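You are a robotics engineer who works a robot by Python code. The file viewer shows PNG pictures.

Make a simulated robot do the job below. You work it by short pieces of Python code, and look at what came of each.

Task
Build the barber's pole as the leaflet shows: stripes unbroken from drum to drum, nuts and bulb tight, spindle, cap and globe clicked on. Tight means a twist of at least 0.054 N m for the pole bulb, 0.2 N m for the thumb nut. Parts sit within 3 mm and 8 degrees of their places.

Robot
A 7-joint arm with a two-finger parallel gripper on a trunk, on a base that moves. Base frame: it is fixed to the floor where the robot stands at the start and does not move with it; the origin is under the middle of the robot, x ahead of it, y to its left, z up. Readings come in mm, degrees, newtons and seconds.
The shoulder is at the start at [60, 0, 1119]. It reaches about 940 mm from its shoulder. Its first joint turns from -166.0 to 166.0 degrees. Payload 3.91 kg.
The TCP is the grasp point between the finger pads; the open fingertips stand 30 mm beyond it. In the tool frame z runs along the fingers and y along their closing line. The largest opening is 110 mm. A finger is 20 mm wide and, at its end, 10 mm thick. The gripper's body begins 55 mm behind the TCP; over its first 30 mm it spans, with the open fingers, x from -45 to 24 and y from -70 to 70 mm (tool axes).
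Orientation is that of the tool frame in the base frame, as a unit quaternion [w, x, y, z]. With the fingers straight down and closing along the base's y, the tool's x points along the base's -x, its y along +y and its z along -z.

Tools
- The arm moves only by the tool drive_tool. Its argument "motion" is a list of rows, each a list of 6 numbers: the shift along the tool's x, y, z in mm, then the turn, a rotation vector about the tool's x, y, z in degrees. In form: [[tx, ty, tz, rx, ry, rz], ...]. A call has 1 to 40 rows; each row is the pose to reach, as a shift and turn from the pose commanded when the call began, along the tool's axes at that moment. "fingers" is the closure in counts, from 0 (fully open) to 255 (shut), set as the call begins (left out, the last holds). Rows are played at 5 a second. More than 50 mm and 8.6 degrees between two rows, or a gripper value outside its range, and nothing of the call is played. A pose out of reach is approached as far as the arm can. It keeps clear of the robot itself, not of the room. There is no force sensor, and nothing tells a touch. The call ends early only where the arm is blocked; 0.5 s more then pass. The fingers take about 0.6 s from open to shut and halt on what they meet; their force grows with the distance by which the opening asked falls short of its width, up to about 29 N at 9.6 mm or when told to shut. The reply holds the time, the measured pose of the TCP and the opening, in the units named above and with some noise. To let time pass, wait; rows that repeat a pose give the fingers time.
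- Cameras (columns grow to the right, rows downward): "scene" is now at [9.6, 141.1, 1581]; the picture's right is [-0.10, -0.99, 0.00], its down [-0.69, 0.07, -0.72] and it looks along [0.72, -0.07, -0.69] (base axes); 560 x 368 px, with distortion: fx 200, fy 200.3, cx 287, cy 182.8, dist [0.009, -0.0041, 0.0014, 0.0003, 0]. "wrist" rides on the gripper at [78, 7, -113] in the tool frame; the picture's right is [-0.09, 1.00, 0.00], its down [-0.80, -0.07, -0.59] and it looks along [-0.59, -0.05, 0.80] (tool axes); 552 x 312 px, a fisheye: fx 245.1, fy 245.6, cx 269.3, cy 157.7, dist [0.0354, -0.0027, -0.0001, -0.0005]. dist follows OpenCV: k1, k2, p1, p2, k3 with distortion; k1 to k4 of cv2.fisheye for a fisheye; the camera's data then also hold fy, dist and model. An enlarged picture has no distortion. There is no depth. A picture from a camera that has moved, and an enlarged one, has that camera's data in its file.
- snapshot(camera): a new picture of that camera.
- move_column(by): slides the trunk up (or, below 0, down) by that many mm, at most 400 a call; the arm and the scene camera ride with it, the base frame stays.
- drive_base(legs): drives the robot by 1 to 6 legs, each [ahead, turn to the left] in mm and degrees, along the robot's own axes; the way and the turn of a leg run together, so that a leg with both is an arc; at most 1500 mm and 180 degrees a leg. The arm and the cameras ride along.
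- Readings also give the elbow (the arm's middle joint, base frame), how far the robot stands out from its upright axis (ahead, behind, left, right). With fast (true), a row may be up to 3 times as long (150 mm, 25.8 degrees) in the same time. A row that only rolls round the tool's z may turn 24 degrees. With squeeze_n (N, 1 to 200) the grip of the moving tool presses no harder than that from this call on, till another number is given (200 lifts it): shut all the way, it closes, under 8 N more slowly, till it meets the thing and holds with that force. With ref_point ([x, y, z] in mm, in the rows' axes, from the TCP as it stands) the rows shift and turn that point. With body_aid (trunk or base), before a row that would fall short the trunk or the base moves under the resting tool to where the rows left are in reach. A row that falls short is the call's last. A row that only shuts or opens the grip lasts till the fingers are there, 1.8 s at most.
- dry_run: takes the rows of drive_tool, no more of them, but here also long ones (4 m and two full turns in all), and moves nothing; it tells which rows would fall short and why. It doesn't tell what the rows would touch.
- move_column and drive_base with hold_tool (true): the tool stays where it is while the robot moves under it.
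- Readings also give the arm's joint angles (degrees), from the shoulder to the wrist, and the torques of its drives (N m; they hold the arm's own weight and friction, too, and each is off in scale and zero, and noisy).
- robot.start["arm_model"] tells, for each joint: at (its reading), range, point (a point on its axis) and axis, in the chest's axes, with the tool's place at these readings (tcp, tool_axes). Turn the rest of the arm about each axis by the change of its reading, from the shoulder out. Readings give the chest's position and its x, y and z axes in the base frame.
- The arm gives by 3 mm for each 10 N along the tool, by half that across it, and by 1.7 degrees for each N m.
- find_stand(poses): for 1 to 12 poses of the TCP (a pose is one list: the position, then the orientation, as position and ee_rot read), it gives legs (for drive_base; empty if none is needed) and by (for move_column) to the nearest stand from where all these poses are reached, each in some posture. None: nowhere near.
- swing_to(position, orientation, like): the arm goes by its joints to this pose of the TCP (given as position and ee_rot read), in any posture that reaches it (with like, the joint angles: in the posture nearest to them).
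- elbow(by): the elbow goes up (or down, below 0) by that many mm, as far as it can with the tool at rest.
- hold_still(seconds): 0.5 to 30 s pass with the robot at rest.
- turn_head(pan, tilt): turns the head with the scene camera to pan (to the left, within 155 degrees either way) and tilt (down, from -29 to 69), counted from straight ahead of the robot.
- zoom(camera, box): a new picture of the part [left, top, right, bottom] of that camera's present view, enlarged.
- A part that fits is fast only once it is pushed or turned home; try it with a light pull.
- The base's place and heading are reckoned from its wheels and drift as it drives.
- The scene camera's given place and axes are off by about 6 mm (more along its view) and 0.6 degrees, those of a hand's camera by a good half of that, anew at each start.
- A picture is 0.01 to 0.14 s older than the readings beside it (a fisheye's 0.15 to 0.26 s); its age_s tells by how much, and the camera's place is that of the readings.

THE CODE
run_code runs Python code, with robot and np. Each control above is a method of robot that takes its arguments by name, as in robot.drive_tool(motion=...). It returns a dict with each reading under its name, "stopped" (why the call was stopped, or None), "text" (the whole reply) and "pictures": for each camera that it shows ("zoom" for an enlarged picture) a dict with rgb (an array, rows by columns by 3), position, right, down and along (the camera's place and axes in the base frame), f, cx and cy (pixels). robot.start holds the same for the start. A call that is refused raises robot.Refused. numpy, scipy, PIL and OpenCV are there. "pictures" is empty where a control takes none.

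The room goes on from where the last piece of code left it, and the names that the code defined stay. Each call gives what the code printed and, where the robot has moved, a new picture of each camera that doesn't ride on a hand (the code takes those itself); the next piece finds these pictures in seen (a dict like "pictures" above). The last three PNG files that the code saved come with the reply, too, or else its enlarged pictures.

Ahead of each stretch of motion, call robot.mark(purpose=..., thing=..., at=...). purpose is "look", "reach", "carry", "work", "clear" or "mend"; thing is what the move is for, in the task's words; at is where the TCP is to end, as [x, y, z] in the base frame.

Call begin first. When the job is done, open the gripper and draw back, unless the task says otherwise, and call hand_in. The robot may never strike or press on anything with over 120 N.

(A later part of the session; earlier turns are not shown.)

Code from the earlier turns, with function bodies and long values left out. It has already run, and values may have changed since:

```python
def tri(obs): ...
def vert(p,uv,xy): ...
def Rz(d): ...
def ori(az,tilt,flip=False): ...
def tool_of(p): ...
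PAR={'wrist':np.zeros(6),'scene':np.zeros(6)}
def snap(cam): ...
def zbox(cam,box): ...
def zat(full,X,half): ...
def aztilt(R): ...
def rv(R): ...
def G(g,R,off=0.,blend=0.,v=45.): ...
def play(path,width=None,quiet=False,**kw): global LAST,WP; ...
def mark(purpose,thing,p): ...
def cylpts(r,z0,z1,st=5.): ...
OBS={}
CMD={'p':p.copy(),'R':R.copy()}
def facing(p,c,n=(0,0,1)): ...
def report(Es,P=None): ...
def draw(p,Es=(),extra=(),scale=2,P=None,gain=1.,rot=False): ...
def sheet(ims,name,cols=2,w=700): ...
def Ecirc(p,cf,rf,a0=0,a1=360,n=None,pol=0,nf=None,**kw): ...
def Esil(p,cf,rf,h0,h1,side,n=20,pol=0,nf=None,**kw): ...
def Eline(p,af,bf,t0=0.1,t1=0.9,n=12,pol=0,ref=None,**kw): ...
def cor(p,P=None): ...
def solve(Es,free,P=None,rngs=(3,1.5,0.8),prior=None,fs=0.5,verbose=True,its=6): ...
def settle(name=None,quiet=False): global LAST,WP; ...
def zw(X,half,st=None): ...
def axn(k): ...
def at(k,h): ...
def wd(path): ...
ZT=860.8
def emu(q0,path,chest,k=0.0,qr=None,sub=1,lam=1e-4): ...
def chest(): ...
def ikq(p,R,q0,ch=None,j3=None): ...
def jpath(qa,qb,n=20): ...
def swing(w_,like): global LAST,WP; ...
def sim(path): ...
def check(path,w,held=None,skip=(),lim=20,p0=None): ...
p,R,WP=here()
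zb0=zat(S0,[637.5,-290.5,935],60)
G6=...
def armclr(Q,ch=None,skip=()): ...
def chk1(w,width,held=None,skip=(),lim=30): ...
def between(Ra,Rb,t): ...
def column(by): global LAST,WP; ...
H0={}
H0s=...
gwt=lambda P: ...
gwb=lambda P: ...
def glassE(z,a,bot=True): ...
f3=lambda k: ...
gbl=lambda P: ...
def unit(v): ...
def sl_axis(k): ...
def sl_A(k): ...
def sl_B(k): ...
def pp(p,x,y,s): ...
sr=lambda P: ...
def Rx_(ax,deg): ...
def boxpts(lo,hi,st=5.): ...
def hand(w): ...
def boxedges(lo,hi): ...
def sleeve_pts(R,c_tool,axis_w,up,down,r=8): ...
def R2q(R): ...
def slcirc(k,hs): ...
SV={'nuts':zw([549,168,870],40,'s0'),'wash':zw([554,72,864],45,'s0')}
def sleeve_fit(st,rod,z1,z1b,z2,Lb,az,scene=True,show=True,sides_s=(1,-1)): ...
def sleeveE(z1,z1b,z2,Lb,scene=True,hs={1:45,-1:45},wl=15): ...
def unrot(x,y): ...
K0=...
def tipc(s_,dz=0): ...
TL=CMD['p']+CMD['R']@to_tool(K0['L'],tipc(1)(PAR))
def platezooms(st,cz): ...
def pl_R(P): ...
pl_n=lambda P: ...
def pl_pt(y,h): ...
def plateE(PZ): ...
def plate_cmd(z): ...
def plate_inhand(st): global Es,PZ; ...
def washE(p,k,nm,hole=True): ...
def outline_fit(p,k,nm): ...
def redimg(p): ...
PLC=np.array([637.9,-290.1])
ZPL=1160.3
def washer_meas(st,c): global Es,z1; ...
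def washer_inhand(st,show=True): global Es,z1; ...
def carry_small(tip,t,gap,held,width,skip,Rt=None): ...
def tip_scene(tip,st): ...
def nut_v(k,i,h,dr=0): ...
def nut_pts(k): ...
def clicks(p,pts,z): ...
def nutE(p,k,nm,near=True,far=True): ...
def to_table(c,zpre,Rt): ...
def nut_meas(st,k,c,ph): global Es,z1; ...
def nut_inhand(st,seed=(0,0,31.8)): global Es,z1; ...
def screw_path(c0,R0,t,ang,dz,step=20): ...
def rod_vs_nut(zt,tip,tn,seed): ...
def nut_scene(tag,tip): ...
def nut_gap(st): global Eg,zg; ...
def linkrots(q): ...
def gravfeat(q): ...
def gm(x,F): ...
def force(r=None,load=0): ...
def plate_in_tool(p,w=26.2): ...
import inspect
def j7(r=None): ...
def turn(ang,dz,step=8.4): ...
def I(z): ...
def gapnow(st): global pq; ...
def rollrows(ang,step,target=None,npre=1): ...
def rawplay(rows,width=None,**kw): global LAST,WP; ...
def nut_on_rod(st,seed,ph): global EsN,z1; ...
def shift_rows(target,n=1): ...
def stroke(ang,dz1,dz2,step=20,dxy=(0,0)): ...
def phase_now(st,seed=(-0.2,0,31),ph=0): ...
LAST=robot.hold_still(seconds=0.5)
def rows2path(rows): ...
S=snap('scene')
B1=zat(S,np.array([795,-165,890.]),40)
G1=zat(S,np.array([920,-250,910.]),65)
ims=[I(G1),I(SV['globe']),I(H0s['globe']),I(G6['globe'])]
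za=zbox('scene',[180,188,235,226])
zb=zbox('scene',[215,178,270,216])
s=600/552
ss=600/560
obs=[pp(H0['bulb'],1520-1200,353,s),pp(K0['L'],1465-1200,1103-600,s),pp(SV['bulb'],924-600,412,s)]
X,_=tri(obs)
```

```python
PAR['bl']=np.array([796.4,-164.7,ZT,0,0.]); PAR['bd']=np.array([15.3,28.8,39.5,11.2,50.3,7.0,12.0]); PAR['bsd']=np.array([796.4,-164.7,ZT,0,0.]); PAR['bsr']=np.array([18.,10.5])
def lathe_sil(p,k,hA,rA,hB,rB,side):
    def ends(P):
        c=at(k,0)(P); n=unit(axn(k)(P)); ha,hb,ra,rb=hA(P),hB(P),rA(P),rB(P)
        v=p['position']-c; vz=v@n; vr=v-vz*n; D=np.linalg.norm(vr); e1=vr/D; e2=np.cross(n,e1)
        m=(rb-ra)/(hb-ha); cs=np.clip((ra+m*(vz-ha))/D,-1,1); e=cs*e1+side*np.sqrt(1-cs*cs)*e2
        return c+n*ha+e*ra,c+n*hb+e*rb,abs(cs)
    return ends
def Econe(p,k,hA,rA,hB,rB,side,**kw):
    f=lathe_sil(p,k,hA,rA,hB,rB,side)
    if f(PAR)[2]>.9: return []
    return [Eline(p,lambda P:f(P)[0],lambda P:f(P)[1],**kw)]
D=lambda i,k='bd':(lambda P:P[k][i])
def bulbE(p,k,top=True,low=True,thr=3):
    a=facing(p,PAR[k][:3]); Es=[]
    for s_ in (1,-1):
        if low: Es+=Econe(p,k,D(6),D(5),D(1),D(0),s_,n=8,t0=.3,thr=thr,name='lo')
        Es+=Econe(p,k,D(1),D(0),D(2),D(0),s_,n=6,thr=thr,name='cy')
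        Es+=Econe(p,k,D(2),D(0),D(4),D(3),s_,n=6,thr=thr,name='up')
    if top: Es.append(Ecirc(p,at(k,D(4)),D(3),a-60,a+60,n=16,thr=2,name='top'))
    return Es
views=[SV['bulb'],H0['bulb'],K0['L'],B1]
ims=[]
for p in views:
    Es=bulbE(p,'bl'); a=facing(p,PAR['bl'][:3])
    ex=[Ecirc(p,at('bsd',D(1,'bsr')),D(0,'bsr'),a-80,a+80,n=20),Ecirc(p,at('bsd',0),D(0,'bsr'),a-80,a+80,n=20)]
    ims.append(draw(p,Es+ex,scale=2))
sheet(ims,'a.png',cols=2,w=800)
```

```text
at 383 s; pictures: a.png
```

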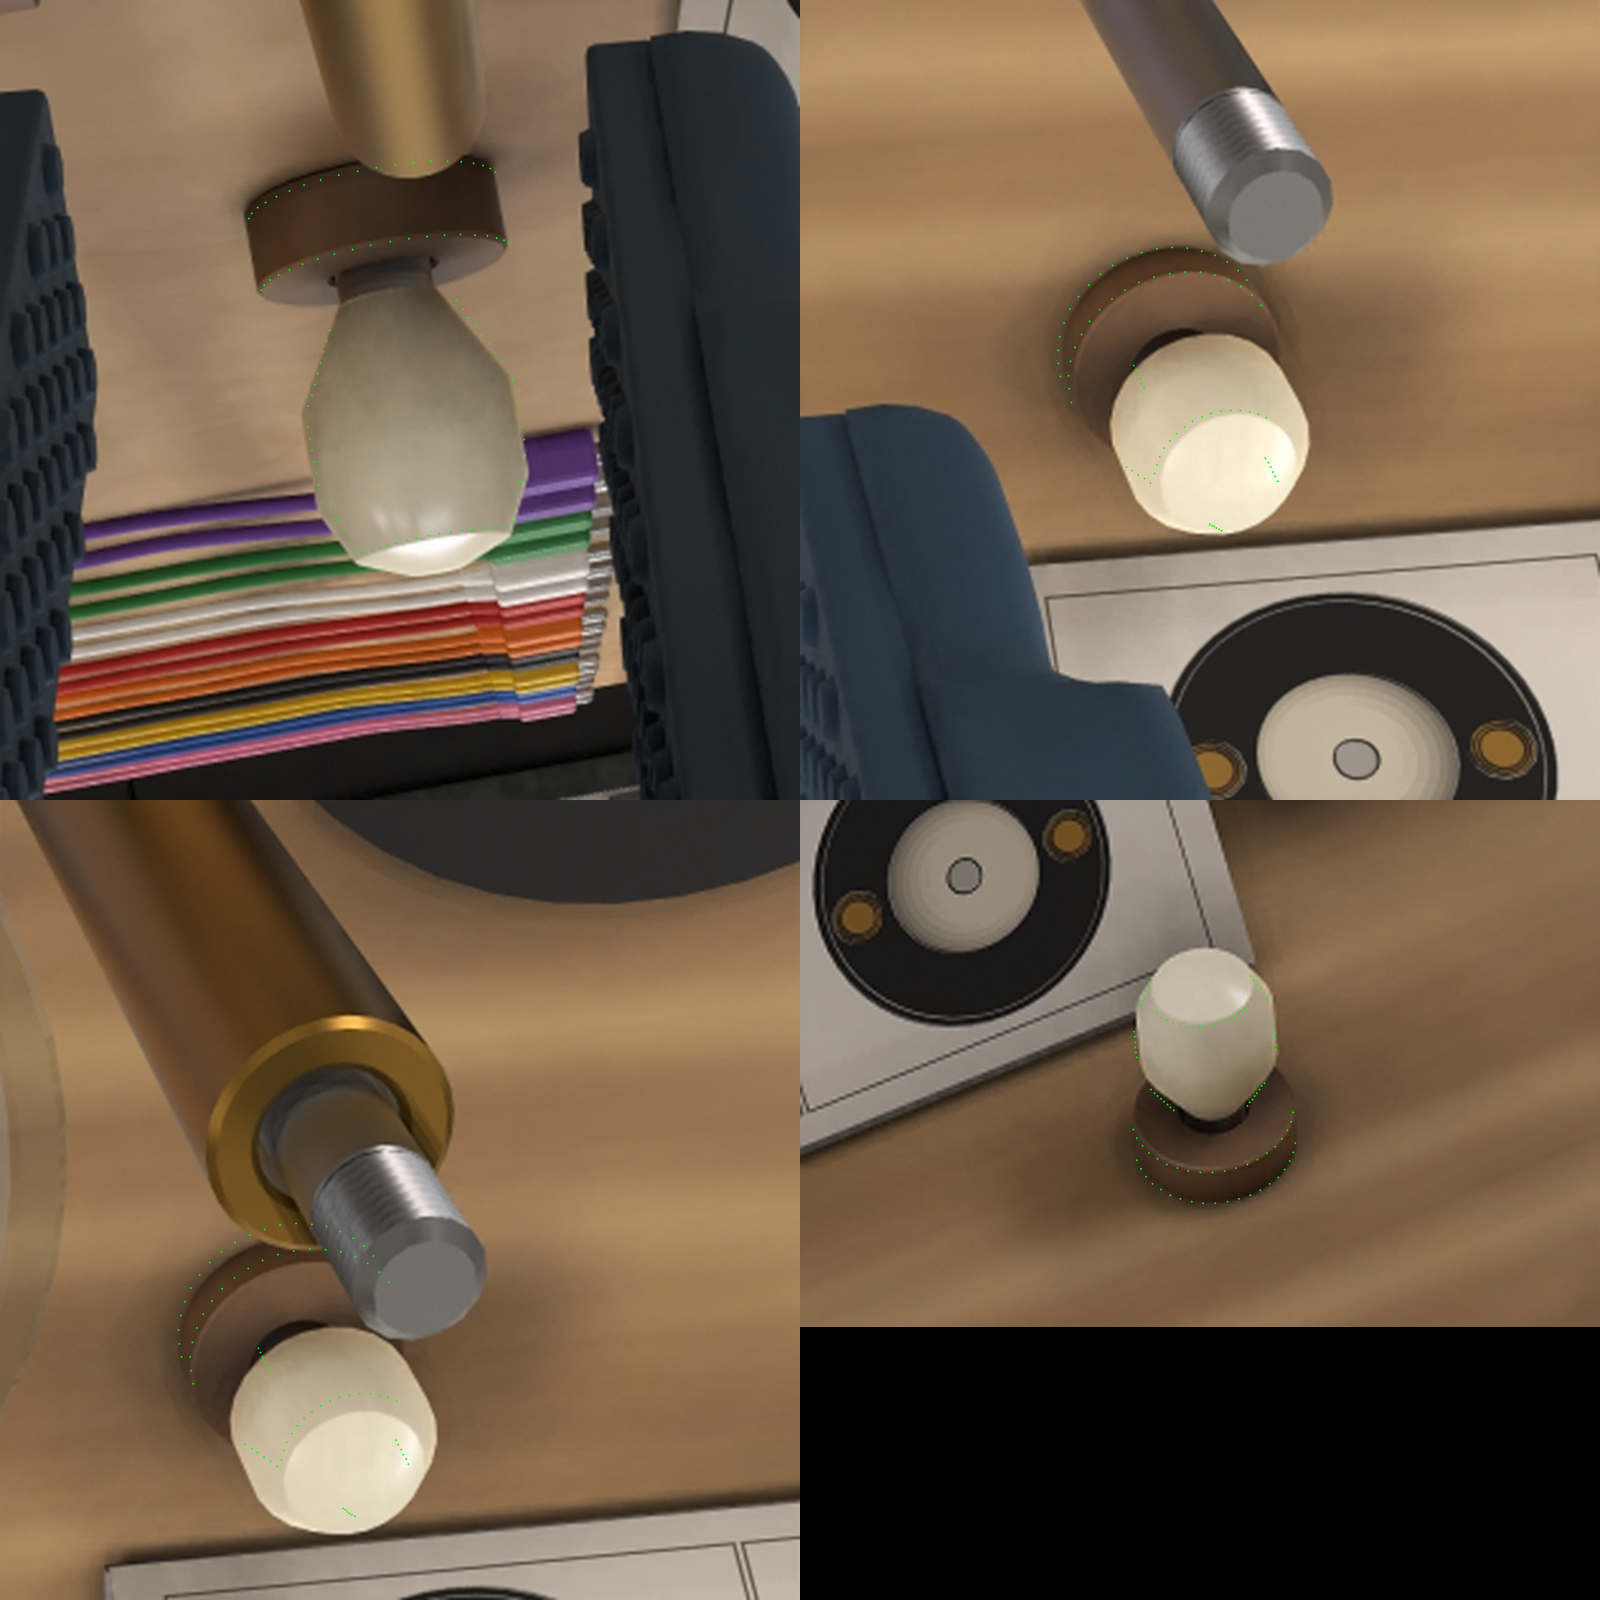

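```python
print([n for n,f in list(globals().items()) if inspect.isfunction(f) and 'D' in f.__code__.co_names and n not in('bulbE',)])
def lathe_sil(p,k,hA,rA,hB,rB,side):
    cam=cor(p)['position']
    def ends(P):
        c=at(k,0)(P); n=unit(axn(k)(P)); ha,hb,ra,rb=hA(P),hB(P),rA(P),rB(P)
        v=cam-c; vz=v@n; vr=v-vz*n; Dd=np.linalg.norm(vr); e1=vr/Dd; e2=np.cross(n,e1)
        m=(rb-ra)/(hb-ha); cs=np.clip((ra+m*(vz-ha))/Dd,-1,1); e=cs*e1+side*np.sqrt(1-cs*cs)*e2
        return c+n*ha+e*ra,c+n*hb+e*rb,abs(cs)
    return ends
ims=[]
for i,(p,dx) in enumerate(zip(views,[(0,0),(0,0),(1.5,0),(0,0)])):
    print(cor(p)['position'].round(1))
# side view alone: profile
p=SV['bulb']; PAR['bl']=np.array([796.4,-164.7,ZT,0,0.]); PAR['bd']=np.array([15.3,28.8,39.5,11.2,50.3,7.0,14.0]); a=facing(p,PAR['bl'][:3])
PAR['bsd']=np.array([796.4,-164.7,ZT,0,0.]); PAR['bsr']=np.array([18.,10.5,1.5])
Es=bulbE(p,'bl')+[Esil(p,at('bl',0),D(5),10.5,13,s_,n=5,thr=2,name='ms') for s_ in (1,-1)]
Es2=[Ecirc(p,at('bsd',D(1,'bsr')),D(0,'bsr'),a-80,a+80,n=20,thr=2,name='st')]+[Esil(p,at('bsd',0),D(0,'bsr'),1,9,s_,n=6,thr=2,name='ss') for s_ in (1,-1)]
solve(Es+Es2,[('bl',[0,3]),'bd',('bsd',[0]),('bsr',[0,1])],rngs=(1.2,.8,.5),verbose=False); report(Es+Es2)
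print(PAR['bl'],PAR['bd'],PAR['bsd'],PAR['bsr'])
sheet([draw(p,Es+Es2,scale=2)],'a.png',cols=1,w=1100)
```

```text
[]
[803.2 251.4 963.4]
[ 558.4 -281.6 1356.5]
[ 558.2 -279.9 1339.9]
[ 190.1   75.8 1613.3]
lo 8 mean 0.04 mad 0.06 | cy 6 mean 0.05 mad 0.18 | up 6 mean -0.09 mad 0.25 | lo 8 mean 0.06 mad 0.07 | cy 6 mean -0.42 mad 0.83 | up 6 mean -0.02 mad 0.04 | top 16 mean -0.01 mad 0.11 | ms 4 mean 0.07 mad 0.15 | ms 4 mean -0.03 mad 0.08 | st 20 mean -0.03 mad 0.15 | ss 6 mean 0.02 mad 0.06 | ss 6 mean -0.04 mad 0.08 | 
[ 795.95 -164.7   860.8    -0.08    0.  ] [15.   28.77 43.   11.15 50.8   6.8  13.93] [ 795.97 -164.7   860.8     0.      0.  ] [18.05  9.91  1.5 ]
at 383 s; pictures: a.png
```

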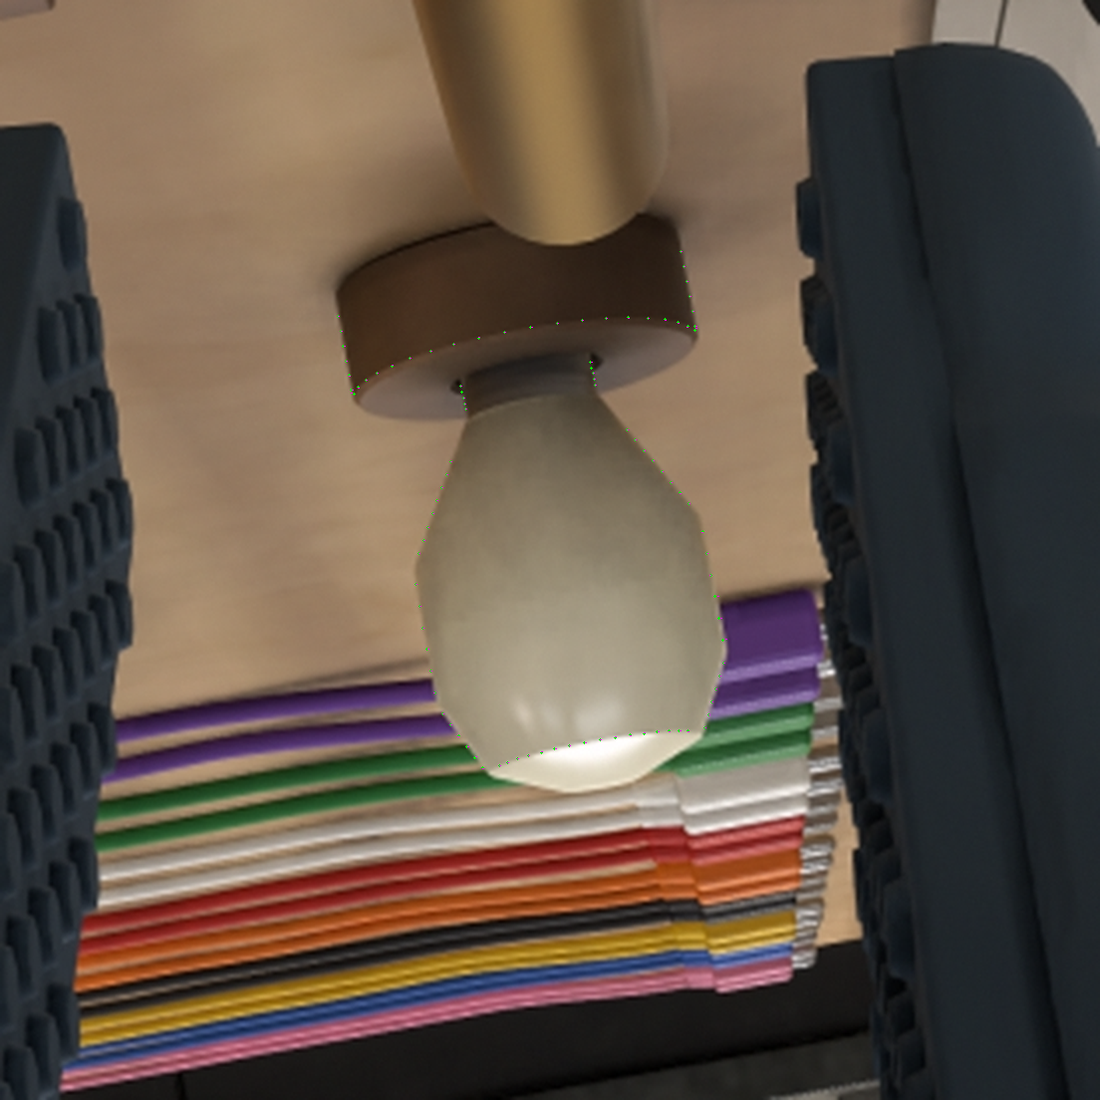

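```python
cB=np.array([796.0,-164.6])
OBS['bulb']=('cyl',*cB,15.2,ZT,ZT+55); OBS['bstand']=('cyl',*cB,18.1,ZT,ZT+12)
def smooth(t): return t*t*(3-2*t)
def rollpath(pts,az0,az1,n,tilt=lambda t:0,ease=0.12):
    "positions along a spline through pts (even in arc length, eased), roll spread over the rows"
    from scipy.interpolate import PchipInterpolator
    pts=np.array(pts,float); s=np.r_[0,np.cumsum(np.linalg.norm(np.diff(pts,axis=0),axis=1))]; f=PchipInterpolator(s,pts)
    def prof(n,e):
        v=np.minimum(1,np.minimum((np.arange(n)+.5)/(e*n),(n-.5-np.arange(n))/(e*n))); return np.cumsum(v)/v.sum()
    return f,s[-1],prof
p0=CMD['p'].copy(); az0=aztilt(CMD['R'])[0]; print(p0,az0)
def mkpath(pts,az0,daz,n,e=.2,r0=1,r1=0,R0=None):
    f,L,prof=rollpath(pts,0,0,n); u=prof(n,e)
    m=n-r0-r1; w=np.r_[np.zeros(r0),prof(m,1.2/m),np.ones(r1)]
    R0=CMD['R'] if R0 is None else R0
    return [(f(L*a),Rz(daz*b)@R0) for a,b in zip(u,w)]
pre=np.r_[cB,ZT+54+45]
pts=[p0,p0+[0,1,30],p0+[35,25,48],[745,-170,1195],[790,-163,1090],pre+[0,0,50],pre]
path=mkpath(pts,az0,150,21,e=.2,r0=1,r1=0)
print(np.array([p for p,R in path]).round(0)); print([round(aztilt(R)[0]) for p,R in path])
res=check(path,44,lim=40); Q=emu(LAST['joint angles'],path,chest()); print(sim(path),armclr(Q),wd(path).max())
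```

```text
[ 638.4 -231.9 1197. ] 172.00000000000003
[[ 638. -232. 1201.]
 [ 638. -232. 1211.]
 [ 638. -231. 1225.]
 [ 646. -225. 1237.]
 [ 670. -209. 1245.]
 [ 690. -197. 1241.]
 [ 710. -185. 1229.]
 [ 729. -176. 1212.]
 [ 745. -170. 1195.]
 [ 758. -168. 1176.]
 [ 770. -165. 1154.]
 [ 780. -164. 1130.]
 [ 787. -163. 1105.]
 [ 791. -163. 1081.]
 [ 794. -164. 1057.]
 [ 795. -164. 1032.]
 [ 796. -165. 1007.]
 [ 796. -165.  986.]
 [ 796. -165.  972.]
 [ 796. -165.  963.]
 [ 796. -165.  960.]]
[172, 175, -177, -169, -161, -153, -145, -137, -129, -121, -113, -105, -97, -89, -81, -73, -65, -57, -49, -41, -38]
rows 21 clear: fing-ring 5.8@0, fing-nL 8.1@0, fing-plate 10.3@0, fing-nLd 10.4@0, fing-wL 11.1@0, fing-socket 13.7@0, fing-bulb 15.6@20, fing-rodL 17.9@0, fing-glass 20.3@0, fing-slvL 24.3@0, fing-captop 31.4@0, fing-spindle 37.9@0
q [  3.  57.  33.  76. -34.  56.  51.] dq 8 margin 0 [((6, 20), 'nLd'), ((14, 20), 'nL'), ((18, 20), 'plate')] 634.0
at 383 s; pictures: none, as the robot has not moved
```

```python
gB=np.r_[cB,ZT+54]
for daz in (0,60,100,150):
    path=mkpath(pts,az0,daz,max(15,int(daz/8.2)+3),e=.2,r0=1,r1=0); path=path+[(gB,path[-1][1])]
    Q=emu(LAST['joint angles'],path,chest()); print(daz,Q[-1].round(0),armclr(Q))
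lift=p0+[0,0,45]
ql=emu(LAST['joint angles'],[(p0+[0,0,20],CMD['R']),(lift,CMD['R'])],chest())[-1]; print('lift',ql)
for az in (-38,0,45,90):
  for j3 in (-10,-30,-50):
    q=ikq(pre,ori(az,0),[-20,50,j3,76,10,56,-az+10],j3=j3)
    jp=jpath(ql,q,24); Qs=np.array([ql*(1-t)+q*t for t in np.linspace(0,1,25)])
    Qd=emu(q,[(gB,ori(az,0))],chest())
    print(az,j3,q.round(0),armclr(Qs)[:1],armclr(Qd)[:1]); check(jp,44,lim=45,p0=(lift,CMD['R']))
```

```text
0 [-25.  58. -15.  76.  17.  48. 170.] [((37, 15), 'plate'), ((41, 15), 'nL'), ((41, 15), 'nLd')]
60 [ -6.  58.  18.  76. -20.  49. 133.] [((0, 15), 'nLd'), ((4, 15), 'nL'), ((7, 15), 'plate')]
100 [ -3.  60.  24.  76. -27.  50.  97.] [((-9, 15), 'nLd'), ((-3, 15), 'nL'), ((-1, 15), 'plate')]
150 [  2.  61.  32.  76. -36.  53.  52.] [((-20, 21), 'nLd'), ((-13, 21), 'nL'), ((-10, 21), 'plate')]
lift [  1.25  15.43   9.07  91.37  -2.51  73.4  171.93]
-38 -10 [-22.  53. -10.  76.  10.  52.  24.] [((47, 23), 'nLd')] [((33, 0), 'plate')]
rows 24 clear: fing-plate -5.1@5, body-plate 4.0@12, fing-nLd 12.3@1, fing-nL 14.7@2, fing-bulb 15.6@23, body-nLd 19.0@11, body-nL 19.2@11, fing-glass 19.7@4, fing-wL 20.1@3, fing-ring 22.0@2, body-wL 24.7@12, fing-socket 24.9@2, fing-rodL 25.1@2, body-rodL 29.8@11, fing-slvL 30.4@4, body-slvL 33.6@12, wrist-plate 34.7@16, body-glass 36.1@11, fing-leaflet 40.9@23
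-38 -30 [-34.  57. -30.  76.  30.  55.  11.] [((48, 21), 'plate')] [((47, 0), 'plate')]
rows 24 clear: fing-plate -5.1@4, body-plate -3.2@11, fing-nLd 9.5@1, fing-nL 11.1@2, body-nLd 13.9@8, body-nL 15.4@11, fing-glass 15.5@4, fing-bulb 15.6@23, fing-wL 18.2@2, body-wL 19.4@11, fing-ring 20.0@2, fing-rodL 21.2@2, fing-socket 24.2@1, wrist-plate 25.3@15, body-rodL 25.9@11, body-slvL 28.5@12, body-glass 28.9@10, fing-slvL 29.9@3, body-ring 40.5@9, fing-leaflet 40.9@23, fing-stack 41.1@4, fing-captop 41.8@3, body-socket 44.9@7
-38 -50 [-44.  64. -50.  76.  50.  63.   1.] [((33, 18), 'plate')] [((59, 0), 'plate')]
rows 24 clear: fing-plate -5.1@5, body-plate -5.1@14, body-nLd 2.1@7, fing-nL 6.6@2, fing-glass 6.7@3, wrist-plate 6.8@14, fing-nLd 7.5@1, body-nL 8.2@10, body-wL 11.0@10, fing-wL 11.1@2, fing-bulb 15.6@23, fing-ring 15.7@2, body-rodL 16.0@7, body-glass 16.0@9, fing-rodL 16.4@2, body-slvL 17.1@11, fing-slvL 20.8@3, fing-socket 21.5@1, body-ring 25.6@7, body-socket 29.7@6, fing-stack 31.2@4, wrist-nLd 34.2@11, fing-captop 34.7@3, body-stack 35.9@10, wrist-nL 36.6@12, wrist-glass 40.3@13, fing-leaflet 40.9@23, fing-spindle 42.3@3, wrist-wL 42.8@13, body-captop 44.8@9
0 -10 [-22.  53. -10.  76.  10.  52. -14.] [((47, 23), 'nLd')] [((33, 0), 'plate')]
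rows 24 clear: fing-plate -5.0@5, body-plate -3.7@13, body-nLd 10.2@9, body-nL 11.4@10, fing-nLd 12.9@2, fing-nL 12.9@3, fing-bulb 15.6@23, fing-wL 17.6@3, body-wL 18.2@10, body-rodL 21.8@10, fing-glass 22.2@4, fing-ring 23.3@2, fing-rodL 23.3@3, fing-socket 25.7@1, fing-slvL 27.3@4, body-glass 29.3@13, body-slvL 29.8@11, wrist-plate 34.8@16, body-ring 42.2@12
0 -30 [-34.  57. -30.  76.  30.  55. -27.] [((48, 21), 'plate')] [((47, 0), 'plate')]
rows 24 clear: fing-plate -5.1@4, body-plate -4.6@12, body-nLd 5.8@10, body-nL 7.4@9, fing-nLd 10.4@1, body-wL 11.9@10, fing-nL 12.2@2, fing-bulb 15.6@23, fing-glass 17.8@3, body-rodL 17.9@10, fing-wL 18.2@3, fing-ring 21.3@2, body-slvL 21.7@11, fing-rodL 22.4@2, body-glass 23.2@12, fing-socket 24.5@1, wrist-plate 25.3@15, fing-slvL 27.1@4, body-ring 36.6@9, body-socket 42.6@8, fing-captop 43.4@3, fing-stack 43.8@4, body-stack 43.8@13
0 -50 [-44.  64. -50.  76.  50.  63. -37.] [((33, 18), 'plate')] [((59, 0), 'plate')]
rows 24 clear: body-plate -5.1@11, fing-plate -4.9@5, body-nLd -2.9@9, body-nL -2.2@10, body-wL 3.4@9, wrist-plate 6.8@14, body-rodL 7.1@9, fing-nL 7.9@2, fing-nLd 8.3@1, fing-glass 9.1@3, body-slvL 9.6@10, body-glass 12.0@9, fing-wL 12.8@2, fing-bulb 15.6@23, fing-ring 16.2@2, fing-rodL 17.7@2, fing-socket 21.6@1, fing-slvL 22.6@3, body-ring 25.4@8, body-stack 29.4@12, body-socket 32.0@7, fing-stack 33.3@4, wrist-nLd 34.3@11, fing-captop 36.3@3, wrist-nL 36.5@12, wrist-glass 40.3@13, body-captop 40.9@9, wrist-wL 42.7@13, fing-spindle 43.8@3
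45 -10 [-22.  53. -10.  76.  10.  52. -59.] [((47, 23), 'nLd')] [((33, 0), 'plate')]
rows 24 clear: body-plate -4.8@12, fing-plate -2.9@5, body-nLd 8.9@9, fing-nL 10.2@3, fing-nLd 11.3@2, body-nL 13.6@10, fing-wL 14.4@4, fing-bulb 15.6@23, fing-rodL 20.7@3, body-wL 21.8@10, cam-plate 22.0@19, body-rodL 23.5@9, fing-slvL 23.6@5, body-glass 23.8@11, fing-ring 24.7@2, fing-glass 25.0@3, fing-socket 26.2@1, body-slvL 33.4@11, body-ring 34.6@10, wrist-plate 34.6@16, fing-leaflet 39.0@23, cam-nL 40.4@18, cam-wL 41.0@19, body-socket 41.7@10, cam-nLd 42.7@18, cam-slvL 44.8@19
45 -30 [-34.  57. -30.  76.  30.  55. -72.] [((48, 21), 'plate')] [((47, 0), 'plate')]
rows 24 clear: fing-plate -5.1@4, body-plate -5.1@11, body-nLd 0.7@9, body-nL 5.4@9, fing-nLd 11.4@1, fing-nL 11.6@2, body-wL 13.3@10, body-rodL 14.8@9, fing-wL 15.0@3, fing-bulb 15.6@23, body-glass 16.6@11, fing-glass 20.3@3, fing-rodL 21.9@3, fing-ring 22.2@2, cam-plate 23.1@19, fing-slvL 23.2@4, fing-socket 25.0@1, wrist-plate 25.3@15, body-slvL 25.5@10, body-ring 29.0@11, body-socket 36.3@10, body-stack 38.8@12, fing-leaflet 39.0@23, cam-wL 40.6@18, cam-nL 40.6@18, cam-slvL 42.7@19, cam-nLd 42.8@18
45 -50 [-44.  64. -50.  76.  50.  63. -82.] [((33, 18), 'plate')] [((59, 0), 'plate')]
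rows 24 clear: body-nLd -7.8@8, body-plate -5.1@13, fing-plate -4.9@3, body-nL -3.8@9, body-wL -1.2@9, body-rodL 0.7@8, body-glass 3.3@11, wrist-plate 6.6@14, fing-nLd 8.6@1, fing-nL 8.6@2, body-slvL 10.0@10, fing-glass 11.2@3, fing-wL 13.9@3, fing-bulb 15.6@23, fing-ring 17.4@2, body-ring 18.5@10, fing-rodL 18.8@2, fing-slvL 20.4@4, fing-socket 22.0@1, body-stack 23.2@11, cam-plate 24.6@18, body-socket 27.4@10, body-captop 31.5@11, wrist-nLd 34.2@11, wrist-nL 36.5@12, fing-stack 36.6@4, cam-slvL 37.1@19, fing-captop 38.2@3, body-spindle 39.0@11, fing-leaflet 39.0@23, cam-wL 39.7@18, wrist-glass 40.3@13, cam-nL 40.6@17, cam-rodL 40.8@19, cam-nLd 42.7@18, wrist-wL 42.8@13, cam-glass 44.0@20
90 -10 [ -22.   53.  -10.   76.   10.   52. -104.] [((47, 23), 'nLd')] [((33, 0), 'plate')]
rows 24 clear: body-plate -4.3@12, cam-plate -4.0@17, fing-plate -1.9@8, fing-nL 7.7@3, fing-nLd 9.4@3, body-nLd 11.1@9, fing-wL 11.2@4, body-nL 12.7@10, fing-bulb 15.6@23, fing-rodL 17.8@3, fing-slvL 17.9@5, body-wL 17.9@11, cam-nL 18.2@16, cam-wL 20.1@16, cam-nLd 20.2@16, body-rodL 23.1@10, cam-slvL 25.2@16, fing-ring 26.1@2, fing-socket 27.0@1, fing-glass 27.5@3, body-glass 28.1@12, cam-rodL 28.2@16, body-slvL 29.6@11, cam-glass 29.6@17, body-ring 31.5@10, wrist-plate 34.6@16, body-socket 36.2@9, fing-leaflet 37.1@23, cam-stack 43.5@17
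90 -30 [ -34.   57.  -30.   76.   30.   55. -117.] [((48, 21), 'plate')] [((47, 0), 'plate')]
rows 24 clear: body-plate -5.1@12, fing-plate -3.8@4, cam-plate -3.6@17, body-nLd 4.5@8, body-nL 7.6@9, fing-nL 9.2@3, fing-nLd 11.0@3, fing-wL 11.9@3, body-wL 13.0@10, cam-nL 15.5@16, fing-bulb 15.6@23, body-glass 16.8@10, cam-wL 17.4@16, body-rodL 17.7@9, cam-nLd 17.7@16, fing-rodL 19.3@3, fing-slvL 19.4@5, body-slvL 22.0@11, cam-slvL 22.7@16, fing-glass 22.9@3, fing-ring 23.7@2, body-ring 24.4@9, wrist-plate 25.3@15, cam-rodL 25.5@16, fing-socket 25.7@1, cam-glass 26.4@17, body-socket 32.0@9, fing-leaflet 37.1@23, cam-stack 40.7@17, body-stack 41.9@13, body-captop 43.7@10, cam-ring 44.7@17
90 -50 [ -44.   64.  -50.   76.   50.   63. -127.] [((33, 18), 'plate')] [((59, 0), 'plate')]
rows 24 clear: body-nLd -5.3@8, body-plate -5.1@12, fing-plate -4.9@3, body-nL -3.7@8, cam-plate -3.7@16, body-glass -0.3@10, body-wL 1.3@9, body-rodL 4.9@8, fing-nL 6.0@6, wrist-plate 6.6@14, fing-nLd 7.5@6, fing-wL 8.5@6, cam-nL 9.5@15, body-slvL 10.8@10, cam-wL 11.0@16, body-ring 11.8@9, cam-nLd 11.8@15, fing-glass 13.9@3, fing-slvL 14.4@6, cam-slvL 15.6@16, fing-bulb 15.6@23, fing-rodL 16.2@6, cam-glass 18.1@17, fing-ring 18.3@2, cam-rodL 19.3@16, body-socket 19.6@9, body-stack 21.8@10, fing-socket 22.7@1, body-captop 28.1@10, cam-stack 32.0@17, wrist-nLd 34.3@12, body-spindle 35.4@10, wrist-nL 36.4@12, fing-leaflet 37.1@23, cam-ring 37.8@17, fing-stack 39.6@3, fing-captop 40.1@2, wrist-glass 40.3@13, wrist-wL 42.8@13
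at 383 s; pictures: none, as the robot has not moved
```

```python
import io,contextlib
def qcheck(*a,**k):
    with contextlib.redirect_stdout(io.StringIO()): return check(*a,**k)
def worst(res,n=3,ign=()): return sorted([(v,k) for k,v in res.items() if k not in ign])[:n]
for W in ([730,-150,1240],[760,-130,1225]):
  p1=mkpath([p0,p0+[0,1,32],p0+[25,24,46],W],az0,42,8,e=.25,r0=2,r1=0)
  Q1=emu(LAST['joint angles'],p1,chest()); ql=Q1[-1]; print(W,ql.round(0),worst(qcheck(p1[1:],44,lim=45)),armclr(Q1)[:1])
  for az in (0,45,90):
    for j3 in (-25,-40):
      q=ikq(pre,ori(az,0),[-20,50,j3,76,10,56,-az+10],j3=j3)
      jp=jpath(ql,q,24); Qs=np.array([ql*(1-t)+q*t for t in np.linspace(0,1,25)])
      Qd=emu(q,[(gB,ori(az,0))],chest())
      print('  ',az,j3,q.round(0),armclr(Qs)[:1],armclr(Qd)[:1],worst(qcheck(jp,44,lim=70,p0=p1[-1]),3,('fing-bulb',)))
```

```text
[730, -150, 1240] [ -5.  27.  18.  75.  -8.  79. 145.] [(9.5, 'fing-nL'), (10.7, 'fing-nLd'), (15.4, 'fing-ring')] [((164, 0), 'nLd')]
   0 -25 [-31.  55. -25.  76.  25.  54. -24.] [((54, 24), 'plate')] [((44, 0), 'plate')] [(51.2, 'body-plate'), (55.9, 'fing-leaflet'), (57.1, 'fing-bstand')]
   0 -40 [-39.  60. -40.  76.  40.  59. -32.] [((58, 22), 'plate')] [((54, 0), 'plate')] [(48.3, 'body-plate'), (55.9, 'fing-leaflet'), (57.1, 'fing-bstand')]
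   45 -25 [-31.  55. -25.  76.  25.  54. -69.] [((54, 24), 'plate')] [((44, 0), 'plate')] [(39.0, 'fing-leaflet'), (43.1, 'cam-plate'), (52.0, 'body-plate')]
   45 -40 [-39.  60. -40.  76.  40.  59. -77.] [((58, 22), 'plate')] [((54, 0), 'plate')] [(39.0, 'fing-leaflet'), (46.4, 'cam-plate'), (46.8, 'body-plate')]
   90 -25 [ -31.   55.  -25.   76.   25.   54. -114.] [((54, 24), 'plate')] [((44, 0), 'plate')] [(28.4, 'cam-plate'), (37.1, 'fing-leaflet'), (52.1, 'body-plate')]
   90 -40 [ -39.   60.  -40.   76.   40.   59. -122.] [((58, 22), 'plate')] [((54, 0), 'plate')] [(27.5, 'cam-plate'), (37.1, 'fing-leaflet'), (48.7, 'body-plate')]
[760, -130, 1225] [ -8.  33.  19.  69. -10.  80. 148.] [(8.5, 'fing-nL'), (10.5, 'fing-nLd'), (12.2, 'fing-ring')] [((166, 0), 'nLd')]
   0 -25 [-31.  55. -25.  76.  25.  54. -24.] [((54, 24), 'plate')] [((44, 0), 'plate')] [(55.9, 'fing-leaflet'), (57.1, 'fing-bstand'), (68.2, 'body-leaflet')]
   0 -40 [-39.  60. -40.  76.  40.  59. -32.] [((60, 24), 'plate')] [((54, 0), 'plate')] [(55.9, 'fing-leaflet'), (57.1, 'fing-bstand'), (68.2, 'body-leaflet')]
   45 -25 [-31.  55. -25.  76.  25.  54. -69.] [((54, 24), 'plate')] [((44, 0), 'plate')] [(39.0, 'fing-leaflet'), (50.3, 'cam-plate'), (56.4, 'body-leaflet')]
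   45 -40 [-39.  60. -40.  76.  40.  59. -77.] [((60, 24), 'plate')] [((54, 0), 'plate')] [(39.0, 'fing-leaflet'), (54.3, 'cam-plate'), (56.4, 'body-leaflet')]
   90 -25 [ -31.   55.  -25.   76.   25.   54. -114.] [((54, 24), 'plate')] [((44, 0), 'plate')] [(37.1, 'fing-leaflet'), (39.9, 'cam-plate'), (56.3, 'body-leaflet')]
   90 -40 [ -39.   60.  -40.   76.   40.   59. -122.] [((60, 24), 'plate')] [((54, 0), 'plate')] [(37.1, 'fing-leaflet'), (41.4, 'cam-plate'), (56.1, 'body-leaflet')]
at 383 s; pictures: none, as the robot has not moved
```

```python
W=[750,-138,1230]; azB=45
p1=mkpath([p0,p0+[0,1,32],p0+[25,24,46],W],az0,42,8,e=.25,r0=2,r1=0)
Q1=emu(LAST['joint angles'],p1,chest()); ql=Q1[-1]
qB=ikq(pre,ori(azB,0),[-20,50,-35,76,10,56,-azB+10],j3=-35)
print(worst(qcheck(p1,44,lim=45)),worst(qcheck(jpath(ql,qB,24),44,lim=70,p0=p1[-1]),3,('fing-bulb',)),armclr(np.array([ql*(1-t)+qB*t for t in np.linspace(0,1,25)])))
qg=emu(qB,[(gB,ori(azB,0))],chest())[-1]
heldB=np.vstack([cylpts(15,1,23),cylpts(7,38,54)])
sockT=np.r_[PLC,ZPL+14.1]
back=[gB,gB+[0,0,45],[792,-160,1100],[755,-175,1235],[690,-240,1285],np.r_[PLC,1272],np.r_[PLC,1246]]
p2=mkpath(back,azB,120,20,e=.18,r0=3,r1=1,R0=ori(azB,0))
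Q2=emu(qg,p2,chest()); print(Q2[-1].round(0),armclr(Q2),worst(qcheck(p2,30,heldB,skip=('bulb','bstand'),lim=60,p0=(gB,ori(azB,0))),5))
print(np.array([p for p,R in p2]).round(0)); print(Q2[:,2].round(0))
```

```text
[(8.2, 'fing-nL'), (10.5, 'fing-nLd'), (10.8, 'fing-ring')] [(39.0, 'fing-leaflet'), (50.4, 'cam-plate'), (56.4, 'body-leaflet')] [((58, 24), 'plate'), ((65, 24), 'nLd'), ((66, 24), 'nL')]
[  39.   26.   55.   86.  -22.   79. -172.] [((51, 0), 'plate'), ((59, 0), 'nL'), ((60, 0), 'nLd')] [(4.5, 'held-table'), (17.6, 'held-socket'), (22.3, 'fing-leaflet'), (25.7, 'held-ring'), (28.1, 'cam-plate')]
[[ 796. -165.  919.]
 [ 796. -165.  933.]
 [ 796. -165.  955.]
 [ 796. -164.  987.]
 [ 795. -163. 1019.]
 [ 794. -161. 1051.]
 [ 793. -160. 1083.]
 [ 791. -160. 1115.]
 [ 785. -162. 1150.]
 [ 776. -165. 1183.]
 [ 766. -170. 1214.]
 [ 754. -176. 1237.]
 [ 737. -190. 1258.]
 [ 716. -213. 1276.]
 [ 693. -237. 1285.]
 [ 666. -263. 1283.]
 [ 642. -287. 1276.]
 [ 638. -290. 1267.]
 [ 638. -290. 1252.]
 [ 638. -290. 1246.]]
[-33. -34. -35. -35. -35. -34. -33. -32. -31. -30. -29. -28. -27. -26. -26. -22.   7.  40.  55.  55.]
at 383 s; pictures: none, as the robot has not moved
```

```python
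mark('clear','thumb nut',p1[2][0])
play([(CMD['p'].copy(),CMD['R'].copy())],44,squeeze_n=200)
assert LAST['grip_width']>38
mark('reach','pole bulb',gB)
play(p1)
ql=np.array(LAST['joint angles'])
r1=worst(qcheck(jpath(ql,qB,24),44,lim=70),3,('fing-bulb',)); r2=armclr(np.array([ql*(1-t)+qB*t for t in np.linspace(0,1,25)])); print(r1,r2)
assert r1[0][0]>30 and r2[0][0][0]>40
swing(G(pre,ori(azB,0),0),qB)
settle('b0')
zb0=zw(np.r_[cB,ZT+30]+(tool_of(WP)[0]-CMD['p']),36,'b0')
S=snap('scene')
sheet([I(zb0),I(WP),I(zat(S,np.r_[PLC,ZPL+5],90))],'a.png',cols=2,w=800)
```

```text
t 383.3 rows 1 tcp [ 638.28 -232.41 1196.07] azt [172.12   0.12  -0.11] err [-0.12 -0.51 -0.93] [0.11 0.02 0.12] grip 44.1 
   q [2.0, 17.4, 10.3, 96.0, -3.3, 67.0, 172.6] tau [-0.85, -15.49, 1.15, -8.54, 0.08, -0.06, 0.1] trunk 11.0
Traceback (most recent call last):
  File "code242", line 5, in <module>
    play(p1)
    ~~~~^^^^
Refused: row 4 steps farther than a row can; nothing moved
at 383 s; pictures: scene
```

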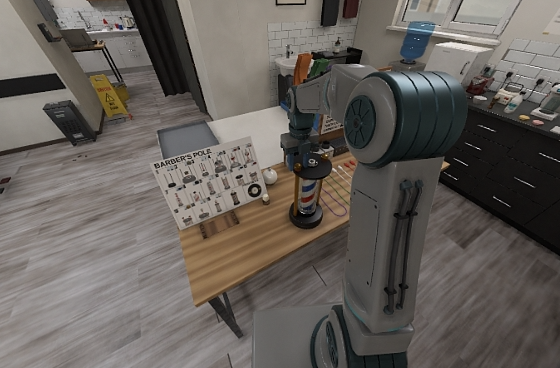

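```python
def steps(path,p=None,R=None):
    p=CMD['p'] if p is None else p; R=CMD['R'] if R is None else R; o=[]
    for q,Q in path: o.append((np.linalg.norm(q-p),np.linalg.norm(rv(Q@R.T)))); p,R=q,Q
    return np.max(o,0)
p1=mkpath([p0,p0+[0,1,32],p0+[25,24,46],W],az0,39,8,e=.25,r0=2,r1=0); print(steps(p1),worst(qcheck(p1,44,lim=45)))
play(p1)
ql=np.array(LAST['joint angles'])
r1=worst(qcheck(jpath(ql,qB,24),44,lim=70),3,('fing-bulb',)); r2=armclr(np.array([ql*(1-t)+qB*t for t in np.linspace(0,1,25)])); print(r1,r2)
assert r1[0][0]>30 and r2[0][0][0]>40
swing(G(pre,ori(azB,0),0),qB)
settle('b0')
zb0=zw(np.r_[cB,ZT+30]+(tool_of(WP)[0]-CMD['p']),36,'b0')
S=snap('scene')
sheet([I(zb0),I(WP),I(zat(S,np.r_[PLC,ZPL+5],90))],'a.png',cols=2,w=800)
```

```text
[30.39  8.07] [(8.2, 'fing-nL'), (10.5, 'fing-nLd'), (10.8, 'fing-ring')]
t 385.4 rows 8 tcp [ 751.25 -138.07 1230.22] azt [-149.26    0.14    0.06] err [ 1.25 -0.07  0.22] [ 0.01 -0.14 -0.26] grip 44.1 
   q [-7.8, 31.0, 17.8, 70.6, -9.3, 79.6, 149.6] tau [0.16, -20.69, 2.16, -8.53, 0.17, -0.15, 0.08] trunk 11.0
[(39.0, 'fing-leaflet'), (50.8, 'cam-plate'), (56.4, 'body-leaflet')] [((58, 24), 'plate'), ((65, 24), 'nLd'), ((66, 24), 'nL')]
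t 390.4 None err [-0.71 -0.29  0.06] [-0.12 -0.06 -0.05] read [2.19 0.5  0.9 ] [-34.9, 57.0, -32.0, 75.7, 32.2, 56.1, -72.5]
settled tcp [ 795.33 -164.73  959.65] azt [44.88  0.13 -0.12] err [-0.67 -0.13 -0.15] [-0.12 -0.05 -0.12] read-cam [2.85 0.85 0.95] grip 44.1
at 391 s; pictures: scene, a.png
```

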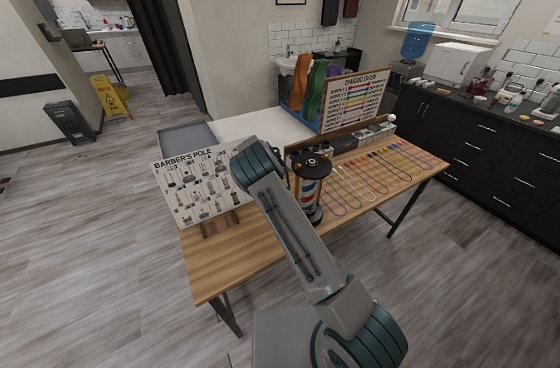

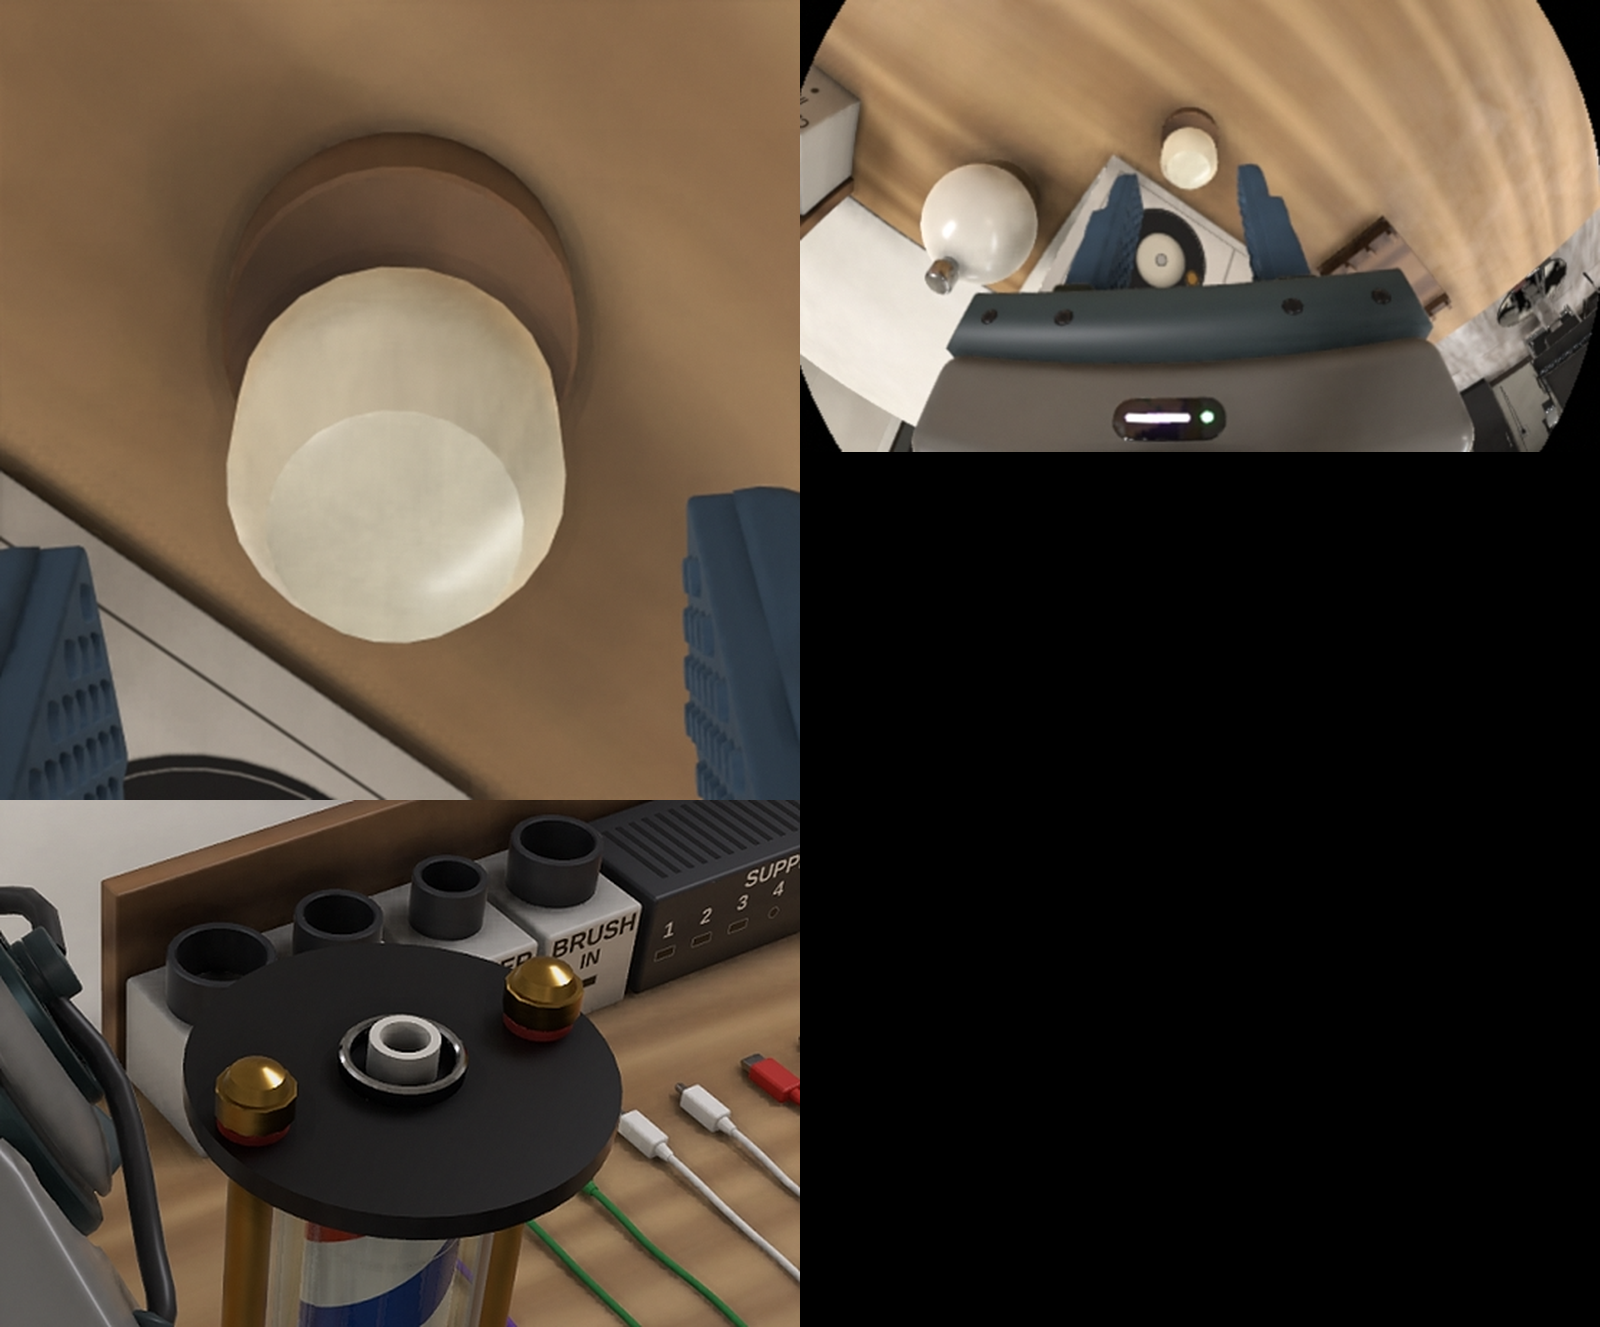

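```python
ZG1=zw(np.array([920,-250,908.]),66,'b0')
PAR['bd']=np.array([15.0,30.8,45.0,11.15,52.8,6.9,16.0]); PAR['bsr']=np.array([18.05,12,0])
dl=tool_of(WP)[0]-CMD['p']
PAR['bl']=np.r_[np.r_[cB,ZT]+dl,0,0]; PAR['bsd']=PAR['bl'].copy()
def bulbTop(p,k,thr=4):
    a=facing(p,PAR[k][:3])
    return [Ecirc(p,at(k,D(1)),D(0),a-75,a+75,n=30,thr=thr,name='w1'),Ecirc(p,at(k,D(4)),D(3),a-70,a+70,n=24,thr=1.5,name='top'),Ecirc(p,at(k,D(4)),D(3),a+160,a+200,n=8,thr=thr,name='far'),
            Ecirc(p,at(k,D(2)),D(0),a+95,a+125,n=6,thr=thr,name='w2'),Ecirc(p,at(k,D(2)),D(0),a-125,a-95,n=6,thr=thr,name='w2')]+[Esil(p,at(k,0),D(0),32,44,s_,n=8,thr=thr,name='cy') for s_ in (1,-1)]
a=facing(zb0,PAR['bl'][:3])
Es=bulbTop(zb0,'bl'); Es2=[Ecirc(zb0,at('bsd',D(1,'bsr')),D(0,'bsr'),a-60,a+60,n=20,thr=2,name='st'),Ecirc(zb0,at('bsd',0),D(0,'bsr'),a-50,a+50,n=20,thr=2,name='sb')]
im0=draw(zb0,Es+Es2,scale=2)
solve(Es,[('bl',[0,1])],rngs=(2,1,.6),verbose=False); report(Es); print(PAR['bl']-np.r_[dl,0,0])
solve(Es,[('bl',[0,1,2])],rngs=(1,.6,.4),verbose=False); report(Es); print(PAR['bl']-np.r_[dl,0,0])
PAR['bsd'][:3]=PAR['bl'][:3]; solve(Es2,[('bsd',[0,1])],rngs=(1,.6,.4),verbose=False); report(Es2); print(PAR['bsd']-np.r_[dl,0,0])
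sheet([im0,draw(zb0,Es+Es2,scale=2),I(ZG1)],'a.png',cols=3,w=650)
```

```text
w1 30 mean -0.18 mad 0.27 | top 24 mean 0.50 mad 0.50 | far 8 mean 3.27 mad 3.27 | w2 6 mean 1.84 mad 1.84 | w2 6 mean 1.78 mad 1.78 | cy 8 mean 0.15 mad 0.15 | cy 8 mean 0.08 mad 0.08 | 
[ 796.52 -164.72  860.8     0.      0.  ]
w1 30 mean 0.02 mad 0.20 | top 24 mean 1.34 mad 1.34 | far 8 mean 0.57 mad 0.57 | w2 6 mean 0.11 mad 0.20 | w2 6 mean 0.07 mad 0.25 | cy 8 mean -0.63 mad 0.63 | cy 8 mean -0.65 mad 0.65 | 
[ 796.95 -164.39  859.16    0.      0.  ]
st 20 mean -0.21 mad 0.21 | sb 20 mean 1.64 mad 1.64 | 
[ 797.01 -164.31  859.16    0.      0.  ]
at 391 s; pictures: a.png
```

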